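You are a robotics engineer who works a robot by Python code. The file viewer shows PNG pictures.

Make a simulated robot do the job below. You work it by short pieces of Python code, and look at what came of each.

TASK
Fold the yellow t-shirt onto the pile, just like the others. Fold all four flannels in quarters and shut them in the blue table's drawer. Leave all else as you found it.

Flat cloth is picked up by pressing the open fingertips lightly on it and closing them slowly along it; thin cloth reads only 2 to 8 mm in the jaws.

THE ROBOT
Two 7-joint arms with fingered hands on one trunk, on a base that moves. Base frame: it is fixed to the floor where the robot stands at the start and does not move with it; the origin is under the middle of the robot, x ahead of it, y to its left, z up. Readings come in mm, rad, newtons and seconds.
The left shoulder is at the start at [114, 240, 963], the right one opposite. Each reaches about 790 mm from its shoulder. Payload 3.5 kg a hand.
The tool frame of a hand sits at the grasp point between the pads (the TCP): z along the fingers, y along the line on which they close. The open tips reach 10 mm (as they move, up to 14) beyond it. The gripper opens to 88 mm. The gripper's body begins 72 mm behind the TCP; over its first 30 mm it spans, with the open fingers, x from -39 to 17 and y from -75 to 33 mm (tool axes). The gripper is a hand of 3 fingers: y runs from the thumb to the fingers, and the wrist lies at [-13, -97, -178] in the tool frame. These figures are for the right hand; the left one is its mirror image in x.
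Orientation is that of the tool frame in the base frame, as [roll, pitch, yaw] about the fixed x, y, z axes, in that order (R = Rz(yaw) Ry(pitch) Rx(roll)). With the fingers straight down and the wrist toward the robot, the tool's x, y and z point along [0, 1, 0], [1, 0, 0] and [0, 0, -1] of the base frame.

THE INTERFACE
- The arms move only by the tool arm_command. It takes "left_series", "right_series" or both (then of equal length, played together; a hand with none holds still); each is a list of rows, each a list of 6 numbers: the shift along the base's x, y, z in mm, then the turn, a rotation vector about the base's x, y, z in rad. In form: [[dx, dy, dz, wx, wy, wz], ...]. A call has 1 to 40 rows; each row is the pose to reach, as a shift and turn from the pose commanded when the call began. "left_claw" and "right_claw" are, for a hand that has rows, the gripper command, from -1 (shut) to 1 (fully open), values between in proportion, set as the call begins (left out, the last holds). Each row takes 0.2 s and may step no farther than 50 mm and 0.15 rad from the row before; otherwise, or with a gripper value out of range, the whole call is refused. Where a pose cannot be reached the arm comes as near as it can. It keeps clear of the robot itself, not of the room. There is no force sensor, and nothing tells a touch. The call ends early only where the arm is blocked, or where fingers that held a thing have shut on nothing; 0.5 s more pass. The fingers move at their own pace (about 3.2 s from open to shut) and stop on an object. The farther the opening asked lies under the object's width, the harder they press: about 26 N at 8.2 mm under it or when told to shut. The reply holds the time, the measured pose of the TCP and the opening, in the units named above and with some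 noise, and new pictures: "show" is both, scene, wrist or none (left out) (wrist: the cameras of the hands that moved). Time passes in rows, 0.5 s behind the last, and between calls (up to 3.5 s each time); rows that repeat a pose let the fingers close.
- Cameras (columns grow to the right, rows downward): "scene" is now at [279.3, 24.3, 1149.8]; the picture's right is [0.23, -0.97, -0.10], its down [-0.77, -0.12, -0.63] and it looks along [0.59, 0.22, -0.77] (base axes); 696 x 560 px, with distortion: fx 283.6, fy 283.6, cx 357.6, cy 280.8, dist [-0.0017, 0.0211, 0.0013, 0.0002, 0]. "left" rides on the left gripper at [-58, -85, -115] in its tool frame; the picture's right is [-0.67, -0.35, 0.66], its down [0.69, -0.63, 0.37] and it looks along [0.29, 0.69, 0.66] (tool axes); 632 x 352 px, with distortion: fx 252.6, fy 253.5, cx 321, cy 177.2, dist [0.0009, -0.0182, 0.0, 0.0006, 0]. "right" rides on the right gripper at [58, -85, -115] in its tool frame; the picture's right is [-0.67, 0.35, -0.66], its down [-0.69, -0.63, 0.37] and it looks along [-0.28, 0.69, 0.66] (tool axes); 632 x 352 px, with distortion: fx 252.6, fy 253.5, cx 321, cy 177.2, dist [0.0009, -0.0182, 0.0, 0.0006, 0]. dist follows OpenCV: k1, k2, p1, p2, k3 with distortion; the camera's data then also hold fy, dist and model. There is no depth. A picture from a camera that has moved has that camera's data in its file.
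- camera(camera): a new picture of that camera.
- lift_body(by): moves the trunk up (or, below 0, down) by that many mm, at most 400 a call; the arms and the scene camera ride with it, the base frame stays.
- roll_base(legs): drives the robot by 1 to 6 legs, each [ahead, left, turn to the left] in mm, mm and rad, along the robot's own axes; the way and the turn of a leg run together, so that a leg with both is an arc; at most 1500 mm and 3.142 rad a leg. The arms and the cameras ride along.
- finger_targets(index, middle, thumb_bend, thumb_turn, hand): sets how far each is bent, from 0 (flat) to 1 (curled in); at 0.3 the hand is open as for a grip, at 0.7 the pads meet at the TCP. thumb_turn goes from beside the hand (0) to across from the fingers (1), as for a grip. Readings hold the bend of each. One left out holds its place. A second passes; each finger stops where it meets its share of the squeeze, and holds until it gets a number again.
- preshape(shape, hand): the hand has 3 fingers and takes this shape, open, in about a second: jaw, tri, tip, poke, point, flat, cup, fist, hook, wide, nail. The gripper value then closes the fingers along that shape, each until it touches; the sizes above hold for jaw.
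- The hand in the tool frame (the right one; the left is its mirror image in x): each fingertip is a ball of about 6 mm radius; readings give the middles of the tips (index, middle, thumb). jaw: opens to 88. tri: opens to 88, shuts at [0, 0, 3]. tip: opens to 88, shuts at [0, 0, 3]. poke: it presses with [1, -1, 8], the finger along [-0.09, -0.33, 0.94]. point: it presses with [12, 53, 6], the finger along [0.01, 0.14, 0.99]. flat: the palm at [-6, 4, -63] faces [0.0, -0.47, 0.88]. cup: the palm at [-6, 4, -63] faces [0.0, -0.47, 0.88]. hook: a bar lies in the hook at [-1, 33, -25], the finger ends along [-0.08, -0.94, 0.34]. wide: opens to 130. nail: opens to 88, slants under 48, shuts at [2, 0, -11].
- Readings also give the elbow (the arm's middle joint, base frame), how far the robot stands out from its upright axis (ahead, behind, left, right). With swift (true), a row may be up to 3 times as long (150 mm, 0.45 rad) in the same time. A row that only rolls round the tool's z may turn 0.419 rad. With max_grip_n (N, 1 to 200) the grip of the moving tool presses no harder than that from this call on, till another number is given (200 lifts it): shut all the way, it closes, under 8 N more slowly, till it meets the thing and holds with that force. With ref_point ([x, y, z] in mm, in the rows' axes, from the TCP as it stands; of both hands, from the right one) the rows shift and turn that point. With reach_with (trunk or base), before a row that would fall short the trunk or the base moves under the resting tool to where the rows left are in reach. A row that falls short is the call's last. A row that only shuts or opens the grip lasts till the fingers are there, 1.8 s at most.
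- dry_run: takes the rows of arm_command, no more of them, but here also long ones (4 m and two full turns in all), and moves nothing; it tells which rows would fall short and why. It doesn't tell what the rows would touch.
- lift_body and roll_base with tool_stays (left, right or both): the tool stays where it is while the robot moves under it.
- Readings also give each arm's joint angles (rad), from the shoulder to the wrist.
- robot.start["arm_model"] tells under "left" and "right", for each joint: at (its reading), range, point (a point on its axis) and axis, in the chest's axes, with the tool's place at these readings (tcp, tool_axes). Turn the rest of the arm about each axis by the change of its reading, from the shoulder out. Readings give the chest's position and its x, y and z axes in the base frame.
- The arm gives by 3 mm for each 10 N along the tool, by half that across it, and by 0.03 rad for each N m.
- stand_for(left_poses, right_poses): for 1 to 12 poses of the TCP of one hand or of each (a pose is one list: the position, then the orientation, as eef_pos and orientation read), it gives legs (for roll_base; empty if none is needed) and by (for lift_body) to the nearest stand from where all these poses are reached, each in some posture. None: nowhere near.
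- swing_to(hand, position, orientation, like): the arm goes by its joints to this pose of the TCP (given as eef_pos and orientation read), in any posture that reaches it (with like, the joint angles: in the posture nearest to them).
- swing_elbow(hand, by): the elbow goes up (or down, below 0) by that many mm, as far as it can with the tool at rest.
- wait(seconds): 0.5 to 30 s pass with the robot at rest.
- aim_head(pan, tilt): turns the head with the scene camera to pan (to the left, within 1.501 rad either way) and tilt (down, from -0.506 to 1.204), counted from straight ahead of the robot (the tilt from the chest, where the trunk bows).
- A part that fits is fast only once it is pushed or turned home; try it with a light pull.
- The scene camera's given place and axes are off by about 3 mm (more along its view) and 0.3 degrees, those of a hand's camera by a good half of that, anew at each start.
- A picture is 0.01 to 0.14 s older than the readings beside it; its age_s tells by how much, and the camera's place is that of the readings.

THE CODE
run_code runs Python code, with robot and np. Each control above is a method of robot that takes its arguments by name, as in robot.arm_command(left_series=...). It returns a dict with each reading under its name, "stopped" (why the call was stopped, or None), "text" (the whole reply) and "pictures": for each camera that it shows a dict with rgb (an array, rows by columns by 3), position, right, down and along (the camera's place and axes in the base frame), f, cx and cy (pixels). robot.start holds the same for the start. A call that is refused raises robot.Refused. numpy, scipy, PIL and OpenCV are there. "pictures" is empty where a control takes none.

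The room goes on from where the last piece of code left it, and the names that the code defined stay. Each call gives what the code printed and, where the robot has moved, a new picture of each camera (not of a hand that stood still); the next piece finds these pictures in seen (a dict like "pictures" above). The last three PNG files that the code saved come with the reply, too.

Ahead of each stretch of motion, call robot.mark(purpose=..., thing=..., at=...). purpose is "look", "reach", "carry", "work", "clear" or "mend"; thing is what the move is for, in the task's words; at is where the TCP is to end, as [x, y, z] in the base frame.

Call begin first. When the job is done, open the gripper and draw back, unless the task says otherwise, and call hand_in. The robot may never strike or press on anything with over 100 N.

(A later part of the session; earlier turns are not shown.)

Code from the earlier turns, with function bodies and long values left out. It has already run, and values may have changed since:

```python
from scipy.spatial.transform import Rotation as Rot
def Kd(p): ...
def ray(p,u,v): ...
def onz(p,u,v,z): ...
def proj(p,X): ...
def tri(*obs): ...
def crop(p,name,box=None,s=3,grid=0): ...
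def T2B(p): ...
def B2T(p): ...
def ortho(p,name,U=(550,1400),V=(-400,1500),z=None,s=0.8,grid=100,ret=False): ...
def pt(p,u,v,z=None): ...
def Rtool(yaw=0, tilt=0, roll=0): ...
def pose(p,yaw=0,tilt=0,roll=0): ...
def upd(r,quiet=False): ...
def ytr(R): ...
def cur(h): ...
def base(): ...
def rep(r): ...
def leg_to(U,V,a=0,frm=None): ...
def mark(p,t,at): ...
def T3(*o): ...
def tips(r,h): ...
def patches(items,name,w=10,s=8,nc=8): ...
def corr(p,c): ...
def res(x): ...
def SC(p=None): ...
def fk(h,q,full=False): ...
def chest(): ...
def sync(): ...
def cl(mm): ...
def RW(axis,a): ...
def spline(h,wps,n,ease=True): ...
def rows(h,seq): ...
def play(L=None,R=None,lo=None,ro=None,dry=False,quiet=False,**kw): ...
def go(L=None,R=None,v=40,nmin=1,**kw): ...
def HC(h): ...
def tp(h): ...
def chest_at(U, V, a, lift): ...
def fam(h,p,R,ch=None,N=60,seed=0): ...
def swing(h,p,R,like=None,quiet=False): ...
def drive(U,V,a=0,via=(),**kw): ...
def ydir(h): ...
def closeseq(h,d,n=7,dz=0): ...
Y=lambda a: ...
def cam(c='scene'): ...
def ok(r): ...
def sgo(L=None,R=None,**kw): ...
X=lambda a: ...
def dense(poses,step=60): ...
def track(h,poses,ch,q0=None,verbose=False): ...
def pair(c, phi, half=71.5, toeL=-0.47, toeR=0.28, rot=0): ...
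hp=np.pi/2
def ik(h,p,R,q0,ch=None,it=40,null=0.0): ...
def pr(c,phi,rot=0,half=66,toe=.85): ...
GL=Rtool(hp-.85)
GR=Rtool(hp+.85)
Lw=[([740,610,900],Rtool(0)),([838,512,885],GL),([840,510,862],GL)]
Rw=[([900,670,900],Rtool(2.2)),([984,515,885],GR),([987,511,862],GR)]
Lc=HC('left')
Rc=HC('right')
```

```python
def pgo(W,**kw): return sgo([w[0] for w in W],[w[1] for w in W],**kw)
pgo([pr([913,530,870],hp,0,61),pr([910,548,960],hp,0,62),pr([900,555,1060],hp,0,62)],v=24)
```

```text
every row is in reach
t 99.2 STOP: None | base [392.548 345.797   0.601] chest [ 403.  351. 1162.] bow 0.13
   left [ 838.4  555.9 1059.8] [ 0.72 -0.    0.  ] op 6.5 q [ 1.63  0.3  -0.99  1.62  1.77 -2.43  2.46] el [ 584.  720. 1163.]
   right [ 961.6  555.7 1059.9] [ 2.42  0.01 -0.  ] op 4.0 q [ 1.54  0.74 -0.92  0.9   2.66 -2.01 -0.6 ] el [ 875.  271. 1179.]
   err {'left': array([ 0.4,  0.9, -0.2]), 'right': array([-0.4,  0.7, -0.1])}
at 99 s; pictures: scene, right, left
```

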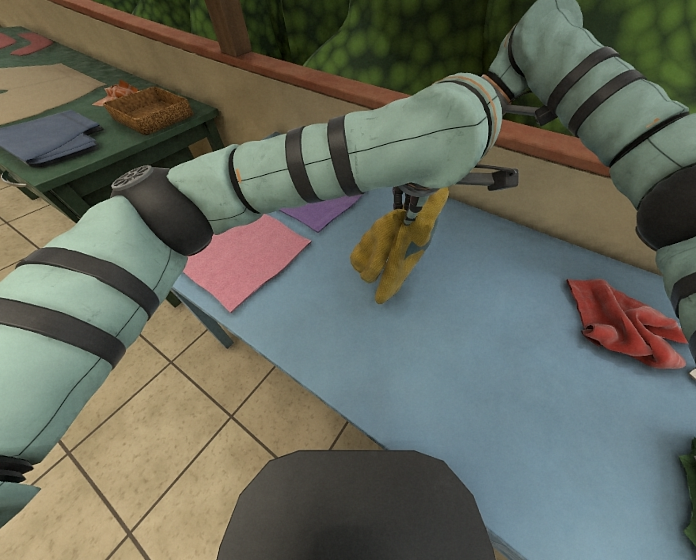

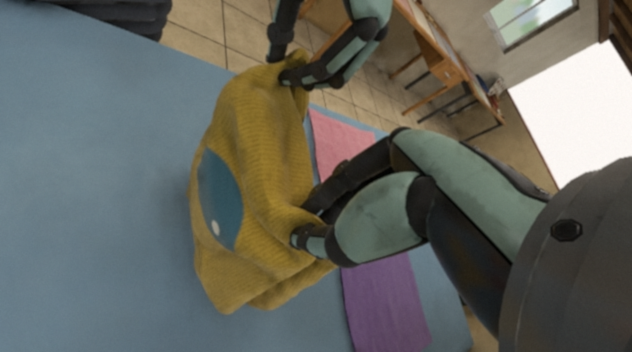

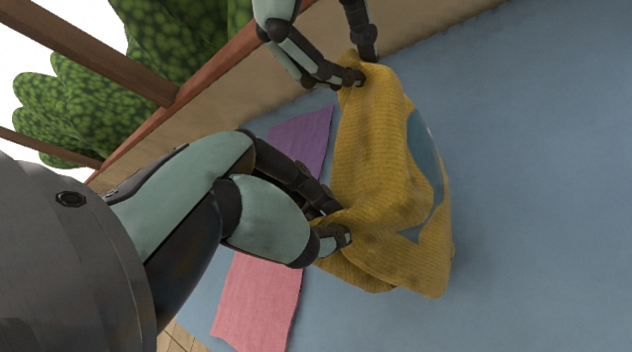

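```python
def asif(w,stand):
    b=base(); M=Rot.from_euler('z',b[2]-stand[2]).as_matrix()
    return (M@(np.array(w[0],float)-[stand[0],stand[1],0])+[b[0],b[1],0],M@w[1])
def asif2(W,stand): return [(asif(a,stand),asif(b,stand)) for a,b in W]
LAY=[pr([798,30,1060],-hp,0,62),pr([798,-50,1040],-hp,0,62),pr([798,-140,975],-hp,.1,62),pr([798,-185,890],-hp,.25,62),pr([798,-225,885],-hp,0,75)]
for B in((380,60,-.6),(380,100,-.6),(380,140,-.7),(380,160,-.75)):
    c0=[798,30,1090]
    W=asif2([pr([860,-100,1085],B[2],0,62),pr(c0,-hp,0,62)]+LAY,B)
    print(B,W[1][0][0],W[1][1][0]); go([w[0] for w in W],[w[1] for w in W],dry=True)
```

```text
(380, 60, -0.6) [ 594.005  782.506 1090.   ] [ 549.188  666.889 1090.   ]
every row is in reach
(380, 100, -0.6) [ 631.301  768.049 1090.   ] [ 586.484  652.431 1090.   ]
every row is in reach
(380, 140, -0.7) [ 626.506  779.114 1090.   ] [ 593.456  659.599 1090.   ]
every row is in reach
(380, 160, -0.75) [ 624.076  785.905 1090.   ] [ 597.04   664.888 1090.   ]
left hand would fall short: row 26 (row 26: the arm is stretched; short by 8.0 mm and 0.035 rad; the last pose is in reach with the trunk moved by -100.0 mm; with reach_with the robot looks for a place from which the rows are in reach)
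at 99 s; pictures: scene
```

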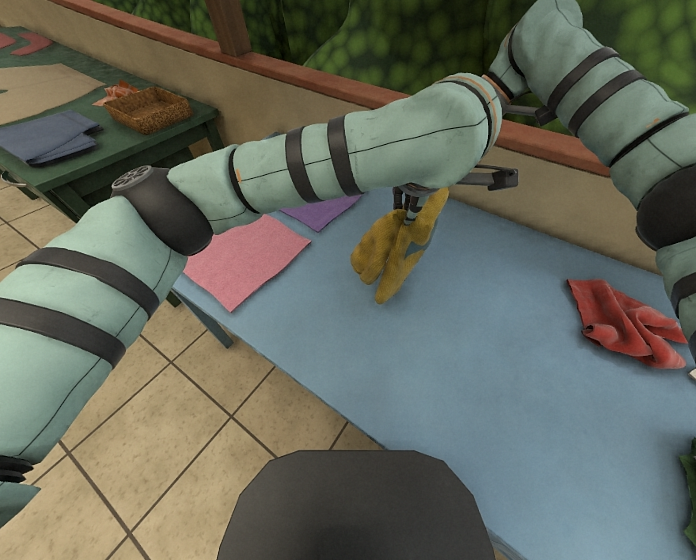

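```python
B=(378,112,-.62)
W=asif2([pr([850,-90,1095],B[2],0,62),pr([800,25,1112],-hp,0,62)],B)
pgo(W,v=32)
drive(*B)
```

```text
every row is in reach
t 104.7 STOP: None | base [392.548 345.797   0.601] chest [ 401.  353. 1162.] bow 0.13
   left [ 639.8  770.8 1112.2] [-1.2  0.  -0. ] op 6.1 q [ 1.13  0.97 -0.29  1.69  2.82 -2.34  0.09] el [ 388.  867. 1117.]
   right [ 597.2  654.5 1112.4] [ 0.5  0.  -0. ] op 3.6 q [ 2.49  0.31 -1.55  1.76  2.2  -1.7   2.57] el [ 693.  388. 1387.]
   err {'left': array([-0.4,  0.1,  0.2]), 'right': array([-0.5,  0.3,  0.4])}
t 108.6 STOP: stopped in leg 1: the robot was blocked; the commanded pose is now the measured one | base [397.179 339.029   0.576] chest [ 404.  347. 1162.] bow 0.13
   left [ 655.3  758.2 1111.7] [-1.23  0.   -0.  ] op 6.1 q [ 1.13  0.97 -0.29  1.69  2.82 -2.34  0.09] el [ 406.  861. 1116.]
   right [ 609.2  643.2 1112. ] [ 0.47  0.   -0.  ] op 3.6 q [ 2.48  0.31 -1.55  1.76  2.2  -1.7   2.56] el [ 697.  374. 1387.]
t: 108.6
left_eef_pos: [388.2, 923.9, 1111.7]
left_orientation: [3.138, 0.002, 0.656]
left_opening: 6.1
left_shape: jaw
left_bend: [0.69, 0.68, 0.68, 1.0]
left_fingertips: [[-5.0, 7.9, 2.3], [9.7, 8.4, 1.7], [-1.7, -6.2, 2.4]]
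left_joint angles: [1.127, 0.97, -0.293, 1.686, 2.82, -2.344, 0.089]
left_elbow: [119.0, 944.0, 1116.0]
right_eef_pos: [379.9, 800.3, 1112.0]
right_orientation: [3.141, 0.002, 2.354]
right_opening: 3.6
right_shape: jaw
right_bend: [0.7, 0.68, 0.69, 1.0]
right_fingertips: [[3.5, 7.1, 3.1], [-8.6, 7.7, 4.6], [-1.8, -7.6, 1.7]]
right_joint angles: [2.485, 0.309, -1.55, 1.758, 2.199, -1.702, 2.564]
right_elbow: [547.0, 572.0, 1387.0]
trunk travel left (down, up): [-238.0, 216.0]
robot x, y, heading: [272.6, 445.4, 0.891]
stands out: [540.0, 260.0, 510.0, 300.0]
chest position: [276.6, 454.8, 1161.8]
chest axes: [[0.6254, 0.7698, -0.1274], [-0.7763, 0.6304, -0.0014], [0.0793, 0.0998, 0.9918]]
head pan, tilt: [0.0, 0.801]
stopped in leg 1: the robot was blocked; the commanded pose is now the measured one
at 109 s; pictures: scene, right, left
```

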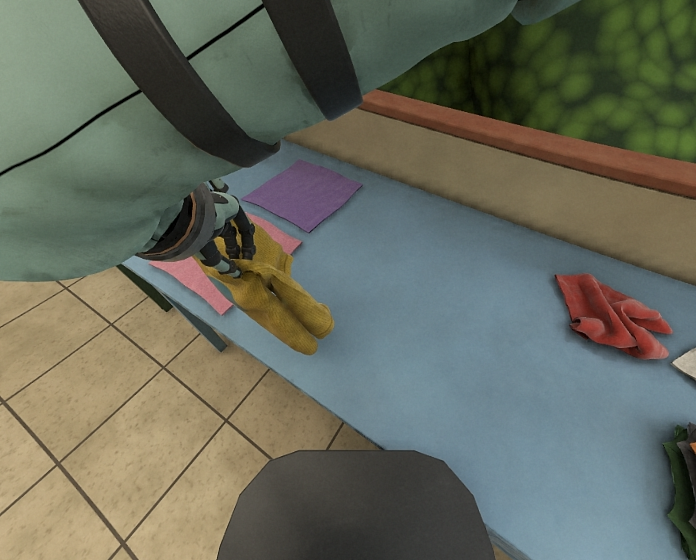

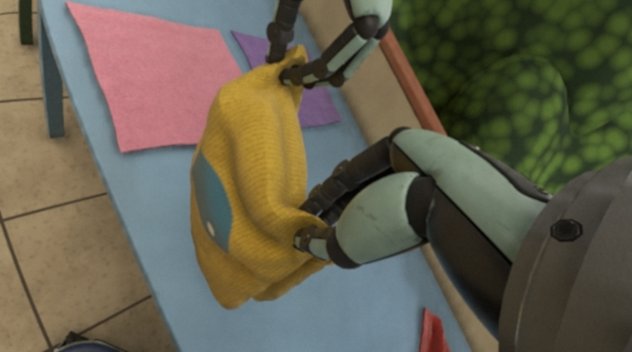

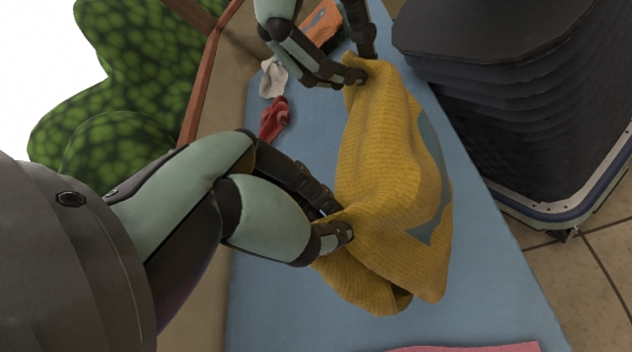

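```python
Lc=HC('left'); im=np.clip(255*(Lc['rgb']/255.)**.55,0,255).astype('u1'); crop(im,'a.png',(360,0,632,280),s=4,grid=20)
def rel(p):
    b=base(); return (Rot.from_euler('z',-b[2]).as_matrix()@(np.array(p)-[b[0],b[1],0])).round(0)
print('cam',rel(B2T(Lc['position'])))
for u,v in((400,12),(392,35),(396,50),(415,57),(470,60),(510,50),(550,25)):
    print((u,v),[rel(pt(Lc,u,v,z)) for z in(800,850,900,950)])
S=SC()
for u,v in((300,450),(415,450),(270,460),(237,497),(217,558)): print((u,v),[rel(pt(S,u,v,z)) for z in(800,850,900,950)])
ortho(S,'b.png',z=803)
```

```text
cam [ 408.  307. 1227.]
(400, 12) [array([  -2., -297.,  800.]), array([  46., -227.,  850.]), array([  94., -156.,  900.]), array([142., -85., 950.])]
(392, 35) [array([  69., -268.,  800.]), array([ 109., -201.,  850.]), array([ 149., -133.,  900.]), array([188., -66., 950.])]
(396, 50) [array([ 111., -218.,  800.]), array([ 146., -157.,  850.]), array([180., -95., 900.]), array([215., -34., 950.])]
(415, 57) [array([ 123., -146.,  800.]), array([156., -93., 850.]), array([190., -40., 900.]), array([223.,  13., 950.])]
(470, 60) [array([114., -14., 800.]), array([148.,  23., 850.]), array([183.,  61., 900.]), array([217.,  99., 950.])]
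(510, 50) [array([ 85.,  43., 800.]), array([123.,  74., 850.]), array([161., 105., 900.]), array([198., 136., 950.])]
(550, 25) [array([ 31.,  77., 800.]), array([ 75., 104., 850.]), array([119., 131., 900.]), array([163., 158., 950.])]
(300, 450) [array([193.,  97., 800.]), array([188.,  89., 850.]), array([183.,  80., 900.]), array([178.,  71., 950.])]
(415, 450) [array([193., -98., 800.]), array([188., -90., 850.]), array([183., -81., 900.]), array([178., -72., 950.])]
(270, 460) [array([179., 145., 800.]), array([176., 132., 850.]), array([172., 120., 900.]), array([168., 107., 950.])]
(237, 497) [array([132., 187., 800.]), array([132., 171., 850.]), array([133., 154., 900.]), array([133., 137., 950.])]
(217, 558) [array([ 67., 197., 800.]), array([ 74., 179., 850.]), array([ 80., 162., 900.]), array([ 86., 144., 950.])]
at 109 s; pictures: a.png, b.png
```

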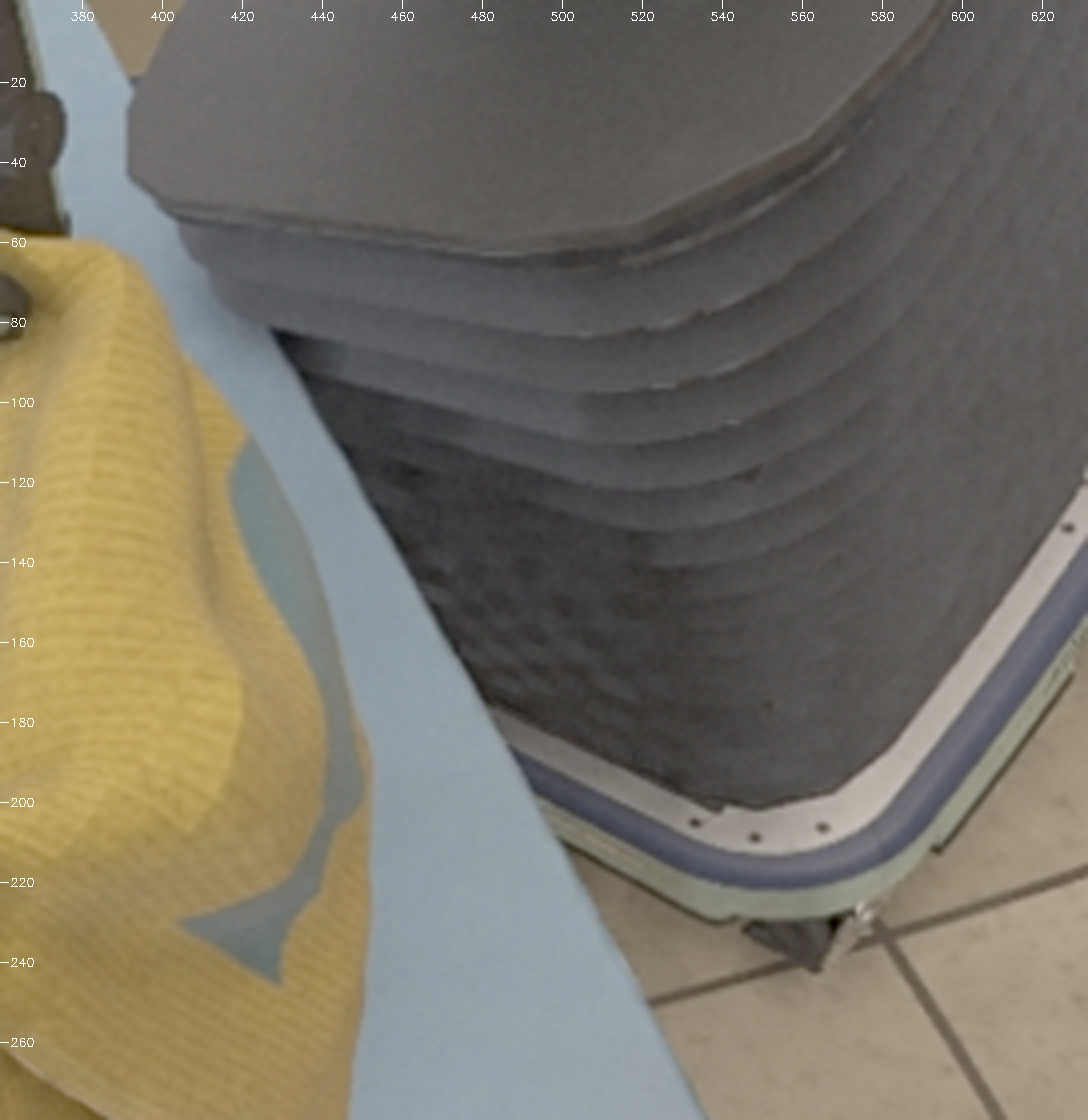

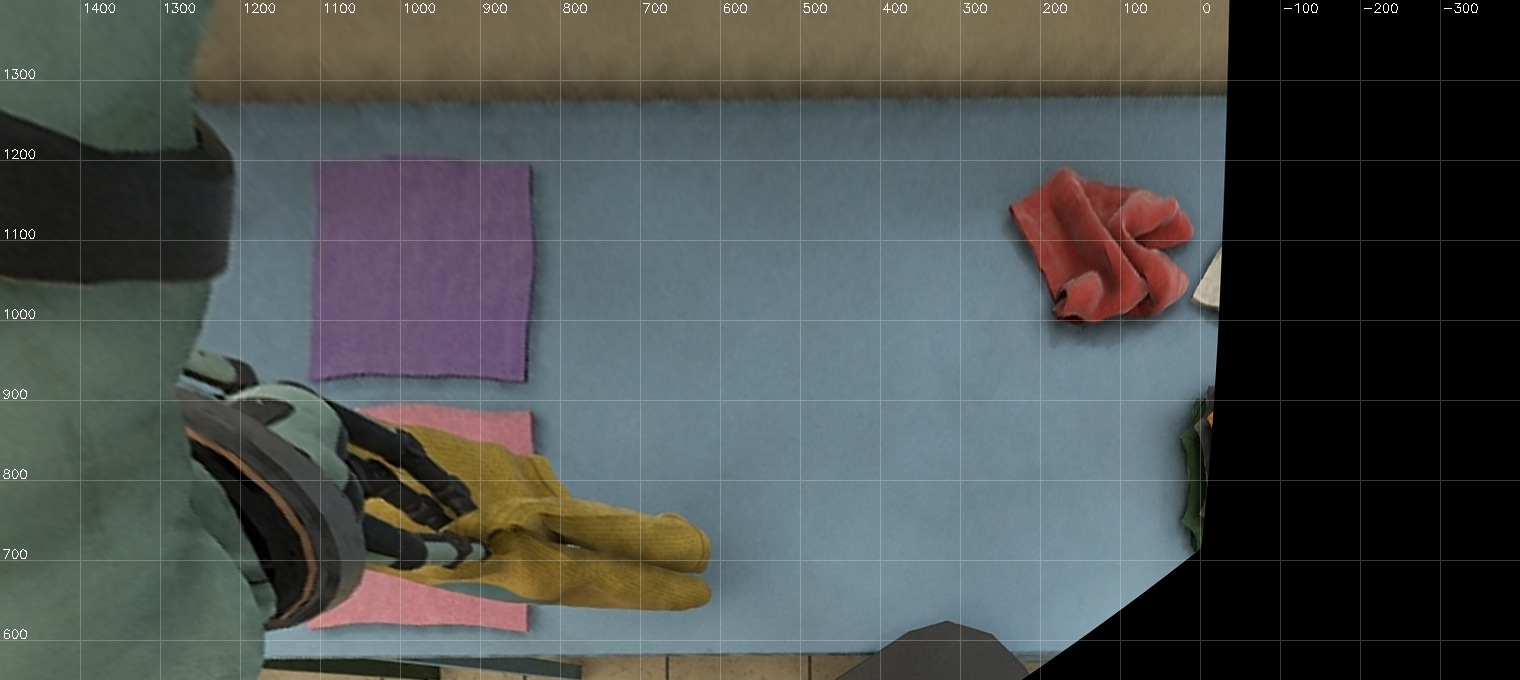

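```python
COL=np.array([(183,80),(183,40),(183,0),(183,-40),(183,-80),(172,120),(172,-120),(153,137),(153,-137),(133,154),(133,-154),(80,162),(80,-162),(0,165),(0,-165)],float)
DRW={'out':0}
def clear_at(U,V,a):
    P=COL@np.array([[np.cos(a),np.sin(a)],[-np.sin(a),np.cos(a)]])+[U,V]
    lim=np.where((P[:,1]>-225)&(P[:,1]<200),586-DRW['out'],584.)-np.where(abs(P[:,1]+14)<90,34*(1-np.minimum(1,abs(P[:,1]+14)/90)**2),0)
    return np.min(lim-P[:,0])
def path_clear(U,V,a=0,via=()):
    f=base(); o=[]
    for w in list(via)+[(U,V,a)]:
        l=leg_to(*w,frm=f); p=f.copy()
        for k in range(30):
            m=p[2]+l[2]/60; p+=[(l[0]*np.cos(m)-l[1]*np.sin(m))/30,(l[0]*np.sin(m)+l[1]*np.cos(m))/30,l[2]/30]; o.append(clear_at(*p))
        f=np.array(w,float)
    return np.array(o)
B=(354,80,-.62); via=[(310,300,.5)]
print(clear_at(*base()),path_clear(*B,via=via)[::4].round(0))
W=asif2(LAY,B); r=go([w[0] for w in W],[w[1] for w in W],dry=True)
```

```text
-22.787658765617152 [-20.  -8.   3.  15.  27.  39.  51.  63.  54.  45.  41.  33.  21.  16.  16.]
every row is in reach
at 111 s; pictures: scene
```

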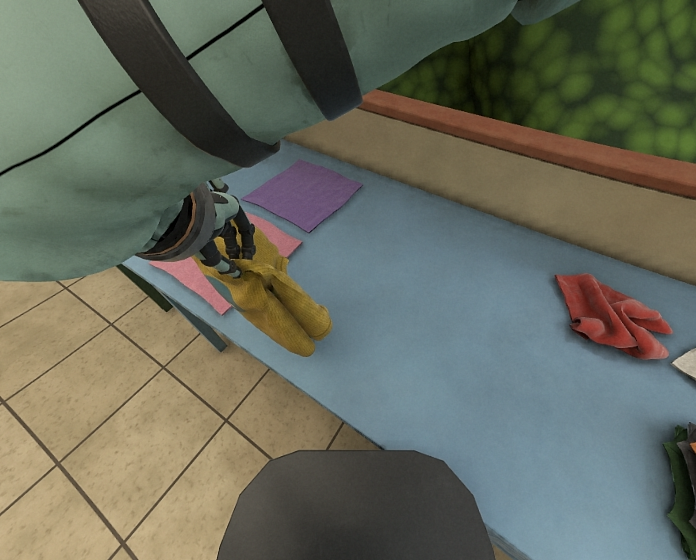

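```python
via=[(310,322,.5)]; print(path_clear(*B,via=via)[::4].round(0))
mark('carry','yellow t-shirt',[798,-185,885])
drive(*B,via=via)
```

```text
[-20.  -8.   3.  15.  27.  39.  51.  63.  53.  43.  38.  30.  18.  14.  15.]
t 115.0 STOP: None | base [353.803  79.708  -0.62 ] chest [ 363.   75. 1162.] bow 0.13
   left [ 837.8   -8.1 1111.6] [-2.42  0.   -0.  ] op 5.8 q [ 1.13  0.97 -0.29  1.69  2.82 -2.34  0.09] el [ 842.  262. 1116.]
   right [ 714.    -7.5 1112. ] [-0.72  0.   -0.  ] op 3.6 q [ 2.48  0.31 -1.55  1.76  2.2  -1.7   2.56] el [ 497. -188. 1387.]
at 115 s; pictures: scene, right, left
```

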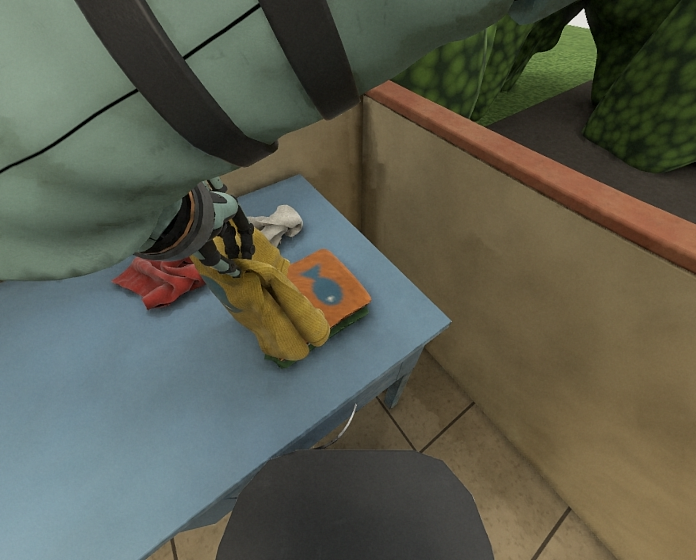

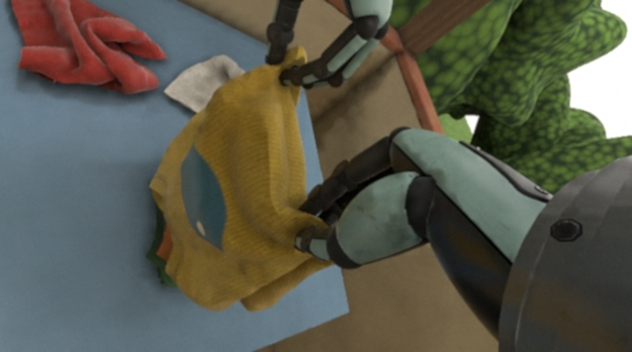

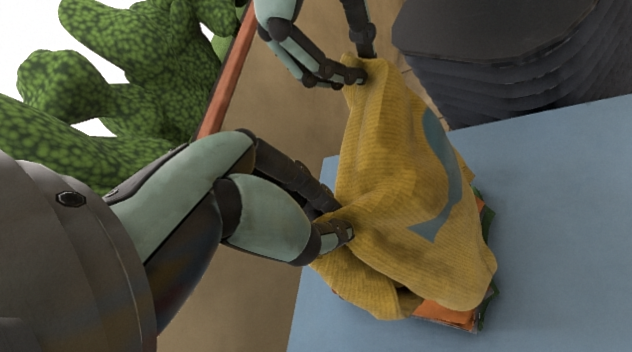

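```python
S=cam();Lc=cam('left');Rc=cam('right')
crop(S,'a.png',(180,200,400,390),s=5,grid=10);crop(Lc,'b.png',(280,30,540,352),s=3,grid=20);crop(Rc,'c.png',(110,30,370,352),s=3,grid=20)
print(pt(S,371.5,301,852),pt(S,327,249.5,850))
```

```text
[ 710.038 -212.096  852.   ] [ 891.715 -213.745  850.   ]
at 118 s; pictures: a.png, b.png, c.png
```

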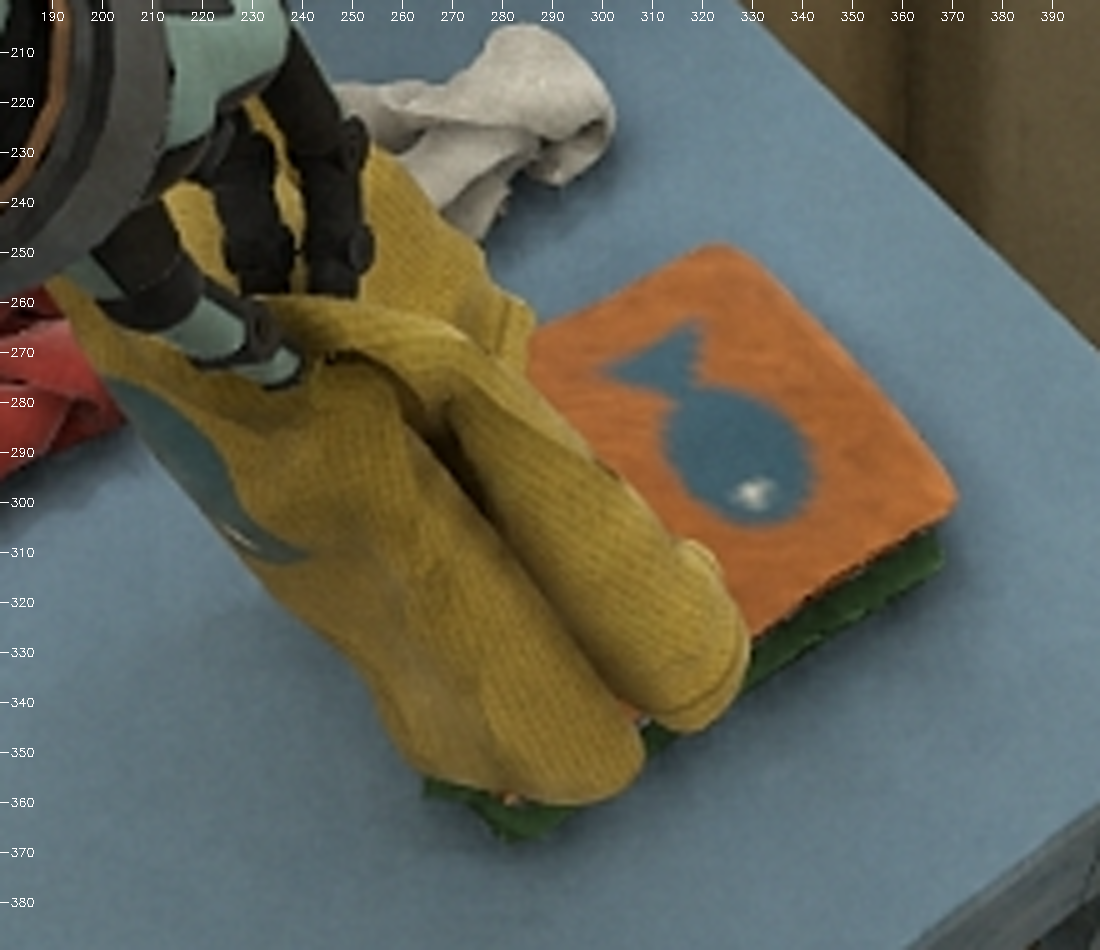

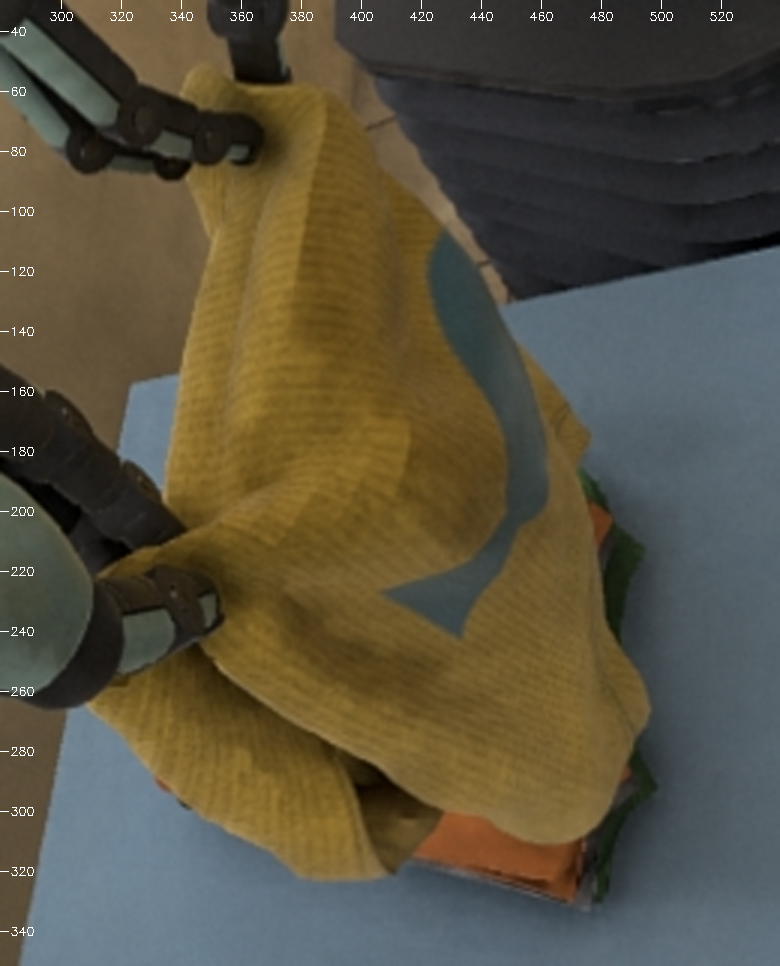

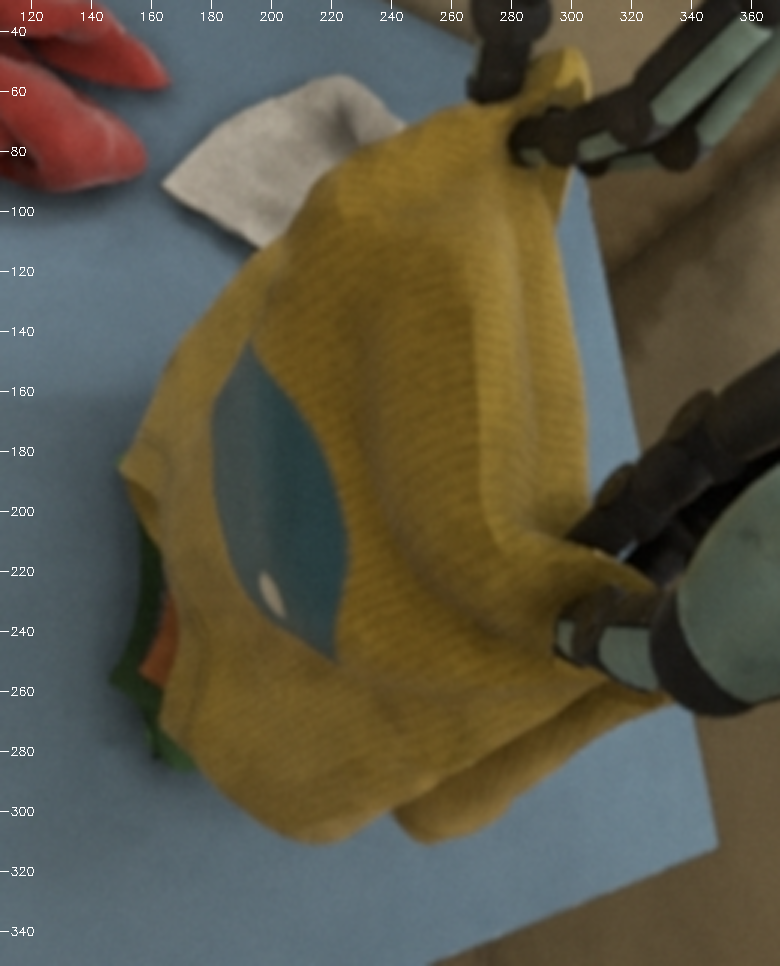

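```python
print('neck near',T3((Lc,476,174),(Rc,163,271)),'neck far',T3((Lc,496,267),(Rc,150,188)))
print('sh near',T3((S,294,360),(Rc,216,310)),'hem near',T3((S,318,345.5),(Rc,252,310)))
for u,v in((329,328),(318,308),(286,263),(318,345.5)): print('hem',pt(S,u,v,905))
print('far hem',pt(Lc,390,323,905),'far sh',pt(Lc,465,311,905))
```

```text
neck near (array([716.3,  22. , 890. ]), [0.3, 0.3]) neck far (array([823.5,  33.3, 860. ]), [0.3, 0.3])
sh near (array([664.1, -19.2, 917.5]), [4.4, 4.4]) hem near (array([657.1, -59.5, 926.6]), [1.2, 1.2])
hem [682.973 -94.227 905.   ]
hem [729.812 -99.362 905.   ]
hem [ 862.672 -100.618  905.   ]
hem [665.761 -61.41  905.   ]
far hem [907.643 -70.716 905.   ] far sh [876.004  11.648 905.   ]
at 118 s; pictures: none, as the robot has not moved
```

```python
W1=[pr([800,65,1105],-hp,0.05,62),pr([802,80,1075],-hp,0.1,62),pr([802,60,1052],-hp,0.1,62),pr([802,-10,1052],-hp,0.1,62),pr([801,-100,1025],-hp,0.12,62)]
W2=[pr([800,-160,965],-hp,.18,62),pr([800,-182,900],-hp,.25,62)]
r=go([w[0] for w in W1+W2],[w[1] for w in W1+W2],dry=True,v=20)
if ok(r): pgo(W1,v=16)
```

```text
left hand would fall short: row 3, 4, 5, 6 (row 3: joint 5 at its end (1 is at the shoulder); short by 20.0 mm and 0.017 rad; another posture of the arm reaches the last pose; with reach_with the robot looks for a place from which the rows are in reach)
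right hand would fall short: row 3, 4, 5, 6, 7 (row 3: the arm would meet the robot's body; short by 7.0 mm and 0.0 rad; another posture of the arm reaches the last pose; with reach_with the robot looks for a place from which the rows are in reach)
at 118 s; pictures: scene
```

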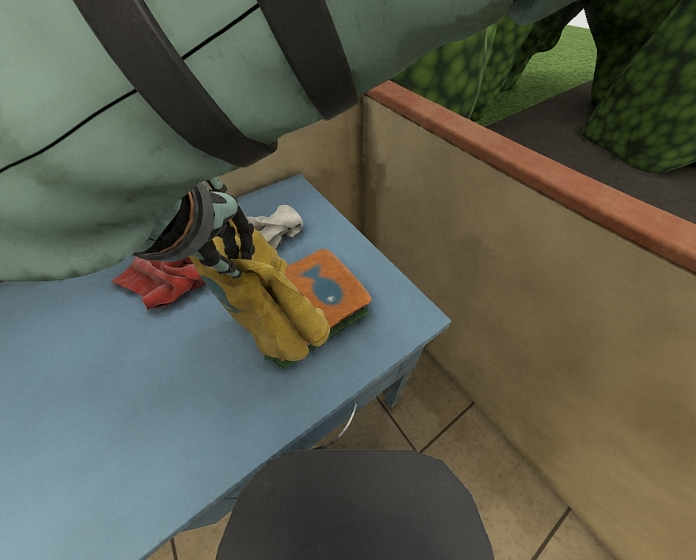

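```python
W1=[pr([800,70,1100],-hp,0.0,62),pr([802,80,1070],-hp,0.0,62),pr([802,60,1052],-hp,0.0,62),pr([802,-10,1052],-hp,0.05,62),pr([801,-100,1025],-hp,0.1,62)]
W2=[pr([800,-160,965],-hp,.12,62),pr([800,-182,900],-hp,.12,62),pr([800,-185,885],-hp,.1,62),pr([800,-215,885],-hp,-.1,85)]
for B in((354,115,-.62),(354,130,-.62),(360,145,-.62)):
    W=asif2(W1+W2,B); print(B); r=go([w[0] for w in W],[w[1] for w in W],dry=True,v=20)
```

```text
(354, 115, -0.62)
left hand would fall short: row 27 (row 27: the arm is stretched; short by 9.0 mm and 0.035 rad; the last pose is in reach with the trunk moved by -100.0 mm; with reach_with the robot looks for a place from which the rows are in reach)
(354, 130, -0.62)
left hand would fall short: row 24, 25, 26 (row 24: the arm is stretched; short by 14.0 mm and 0.07 rad; the last pose is in reach with the trunk moved by -150.0 mm; with reach_with the robot looks for a place from which the rows are in reach)
(360, 145, -0.62)
left hand would fall short: row 21, 22, 23, 24, 25, 26 (row 21: the arm is stretched; short by 20.0 mm and 0.0 rad; the last pose is in reach with the trunk moved by -150.0 mm; with reach_with the robot looks for a place from which the rows are in reach)
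at 118 s; pictures: scene
```

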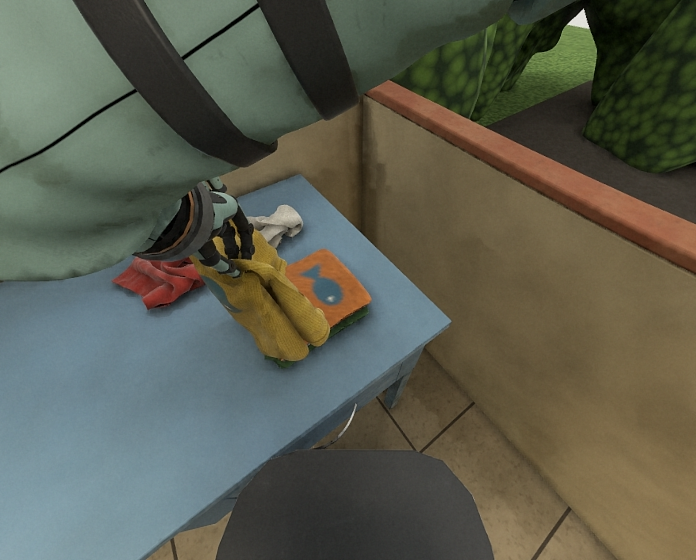

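```python
drive(354,113,-.62)
pgo(W1,v=16)
```

```text
t 119.0 STOP: None | base [351.636 115.017  -0.62 ] chest [ 363.  111. 1162.] bow 0.13
   left [ 838.2   29.  1111.8] [-2.42  0.01  0.  ] op 5.8 q [ 1.13  0.97 -0.29  1.69  2.82 -2.34  0.09] el [ 842.  296. 1116.]
   right [ 714.2   29.7 1112.3] [-0.72  0.   -0.  ] op 3.6 q [ 2.48  0.31 -1.55  1.76  2.2  -1.7   2.56] el [ 498. -155. 1387.]
every row is in reach
t 124.5 STOP: None | base [351.669 114.796  -0.62 ] chest [ 363.  106. 1162.] bow 0.13
   left [ 862.5 -103.2 1025.1] [-2.42 -0.07 -0.08] op 5.0 q [ 1.31  0.63 -0.57  1.21  2.44 -2.21 -0.19] el [ 829.  179. 1108.]
   right [ 738.3 -103.4 1024.9] [-0.72 -0.06  0.08] op 3.6 q [ 1.78  0.55 -1.3   1.92  1.77 -1.97  2.52] el [ 503. -310. 1221.]
   err {'left': array([-0.5, -3.2,  0.1]), 'right': array([-0.7, -3.4, -0.1])}
at 125 s; pictures: scene, right, left
```

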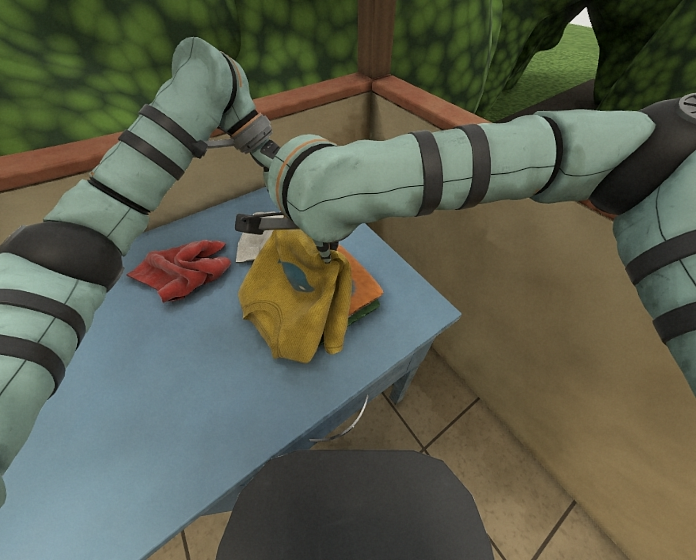

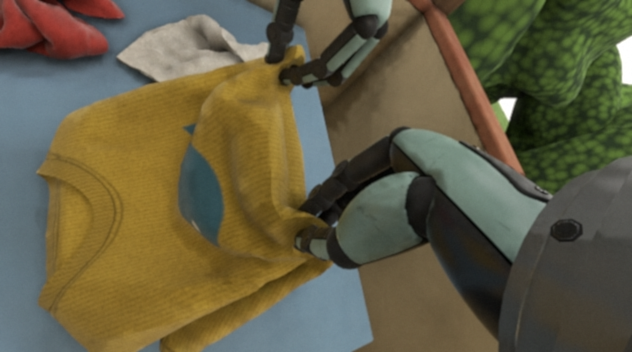

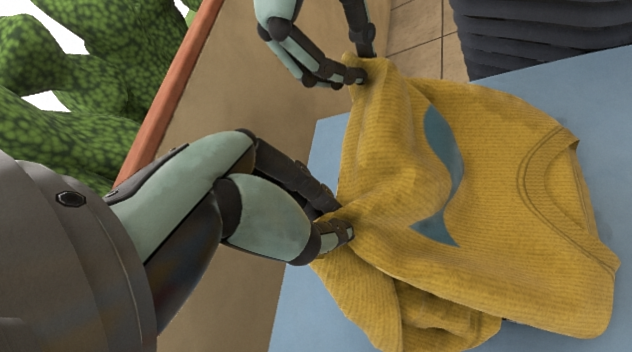

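```python
S=cam();Lc=cam('left');Rc=cam('right')
crop(S,'a.png',(210,200,410,380),s=5,grid=10);crop(Lc,'b.png',(290,30,632,352),s=3,grid=20);crop(Rc,'c.png',(20,30,370,352),s=3,grid=20)
print('neck near',T3((Lc,581,141),(Rc,39,303)),'neck far',T3((Lc,618,264),(Rc,37,173)))
print('sh near',pt(S,308,364,875),'hem near',pt(S,333,354,850),'far sh',pt(Lc,597,338,875),'far hem',pt(Lc,480,345,855))
```

```text
neck near (array([724.9,  42.8, 836. ]), [1.3, 1.3]) neck far (array([841.1,  57.3, 828.9]), [0.2, 0.2])
sh near [659.53  -1.97 875.  ] hem near [659.118 -51.307 850.   ] far sh [900.246  30.309 875.   ] far hem [924.591 -45.991 855.   ]
at 125 s; pictures: a.png, b.png, c.png
```

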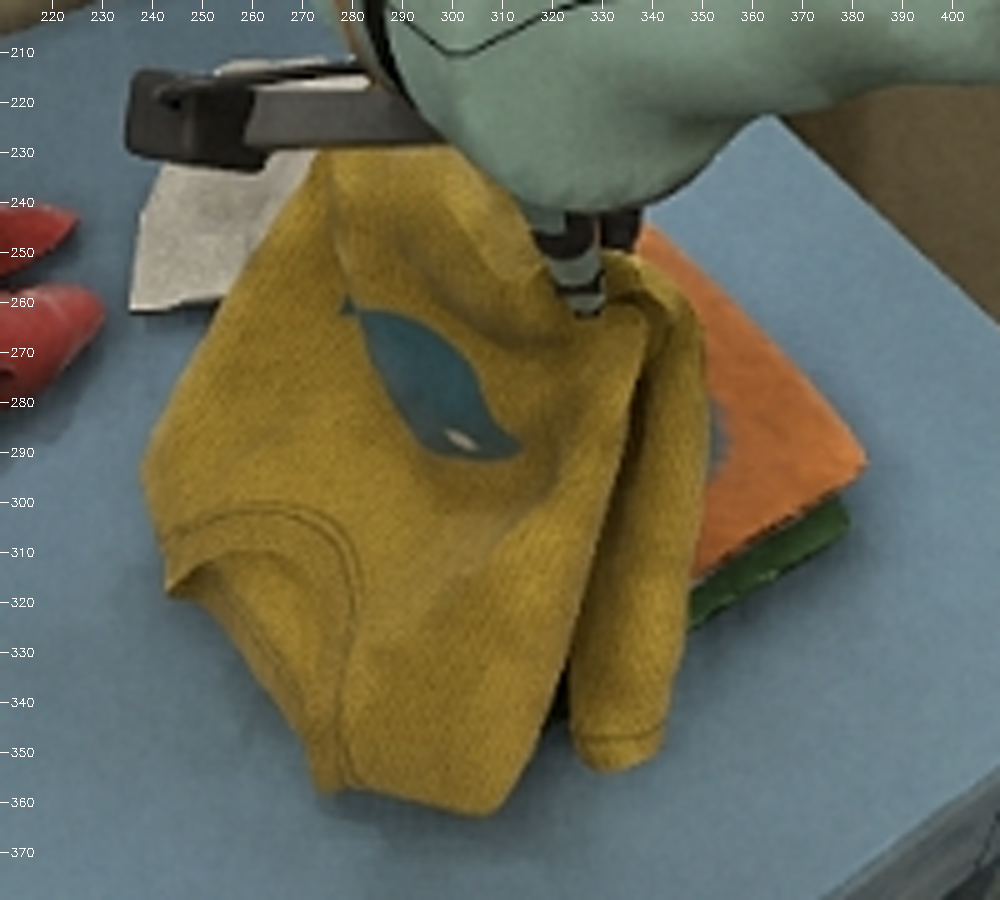

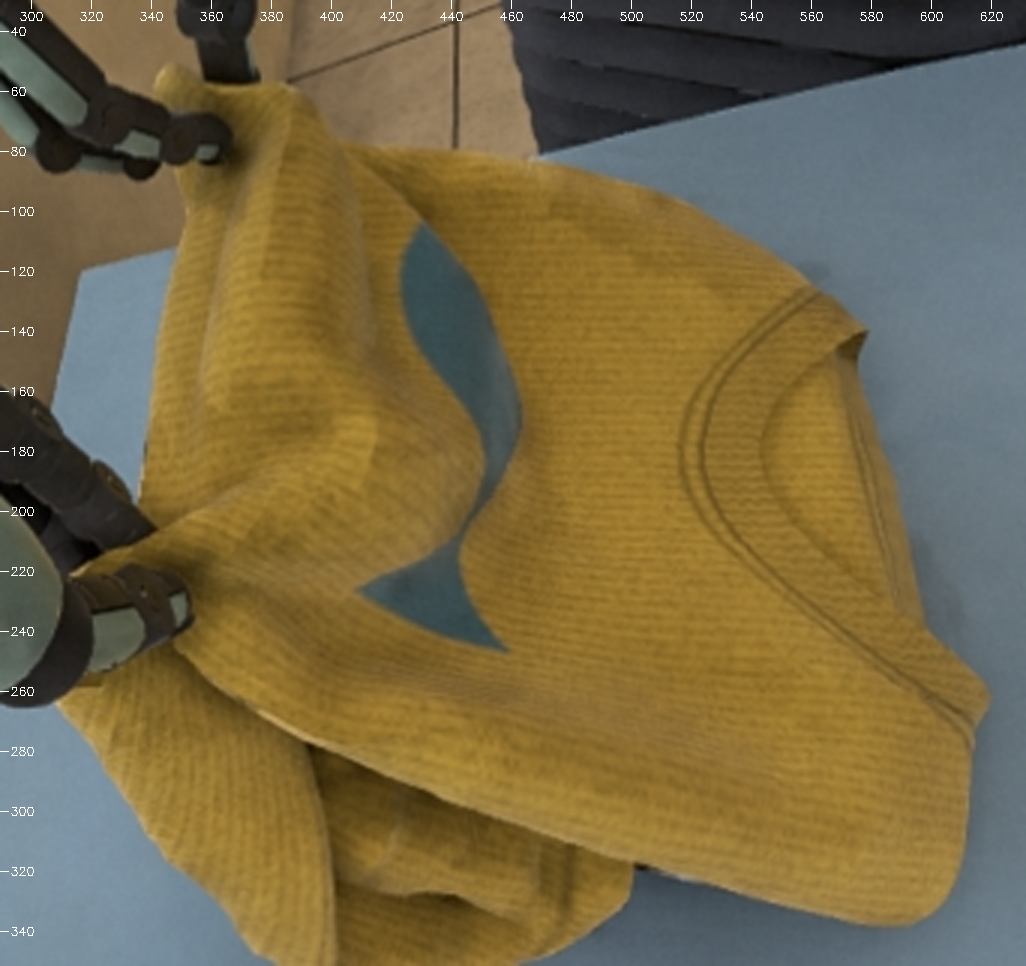

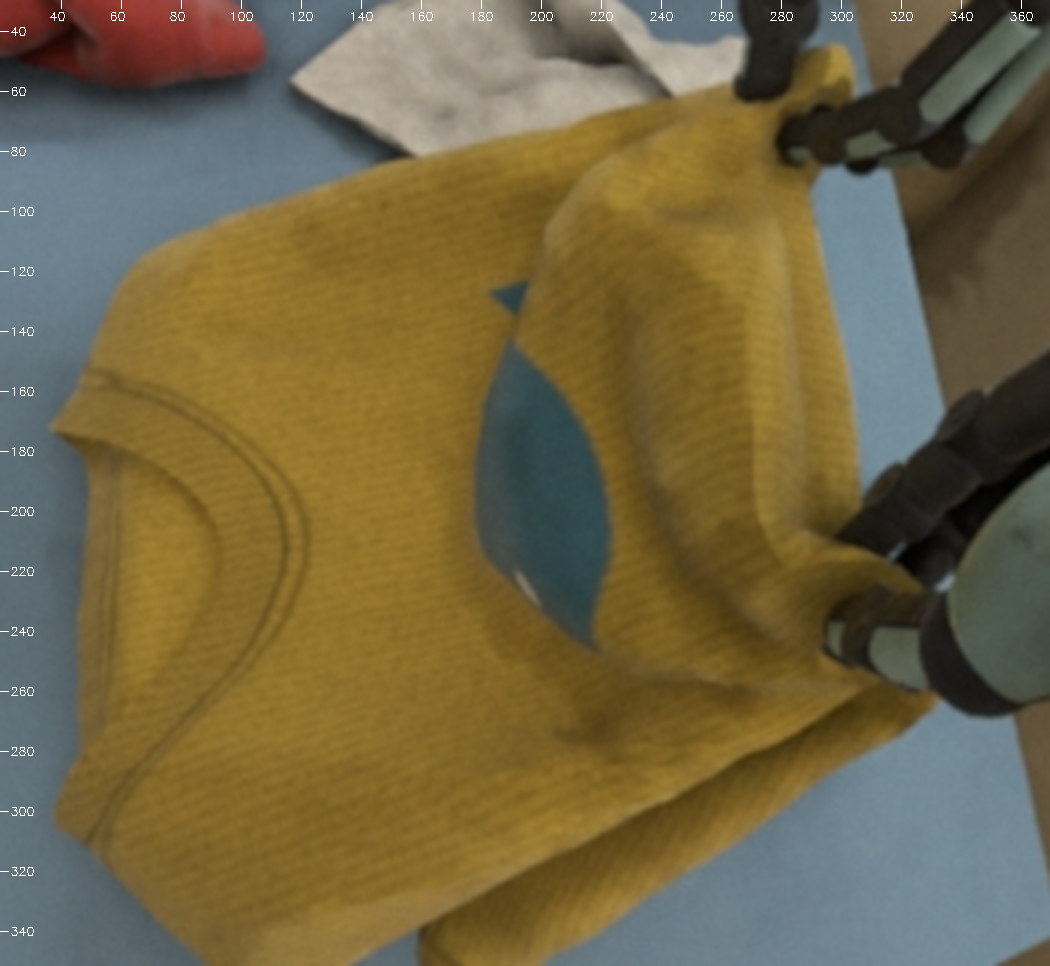

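```python
W2=[pr([802,-160,970],-hp,.12,63),pr([803,-182,905],-hp,.12,64),pr([803,-184,888],-hp,.08,64)]
pgo(W2,v=16)
S=cam();ortho(S,'a.png',U=(580,1050),V=(-330,150),s=2,grid=50,z=875)
```

```text
every row is in reach
t 127.6 STOP: None | base [351.669 114.796  -0.62 ] chest [ 363.  105. 1162.] bow 0.13
   left [ 867.3 -189.3  887.4] [-2.42 -0.06 -0.06] op 5.0 q [ 1.36  0.25 -0.56  0.52  1.98 -1.89 -0.8 ] el [ 771.   81. 1088.]
   right [ 738.  -188.3  887.6] [-0.72 -0.05  0.06] op 3.6 q [ 1.4   0.64 -1.38  1.87  1.28 -1.74  2.26] el [ 456. -352. 1114.]
   err {'left': array([ 0.3, -5.3, -0.6]), 'right': array([-1. , -4.3, -0.4])}
at 128 s; pictures: scene, right, left, a.png
```

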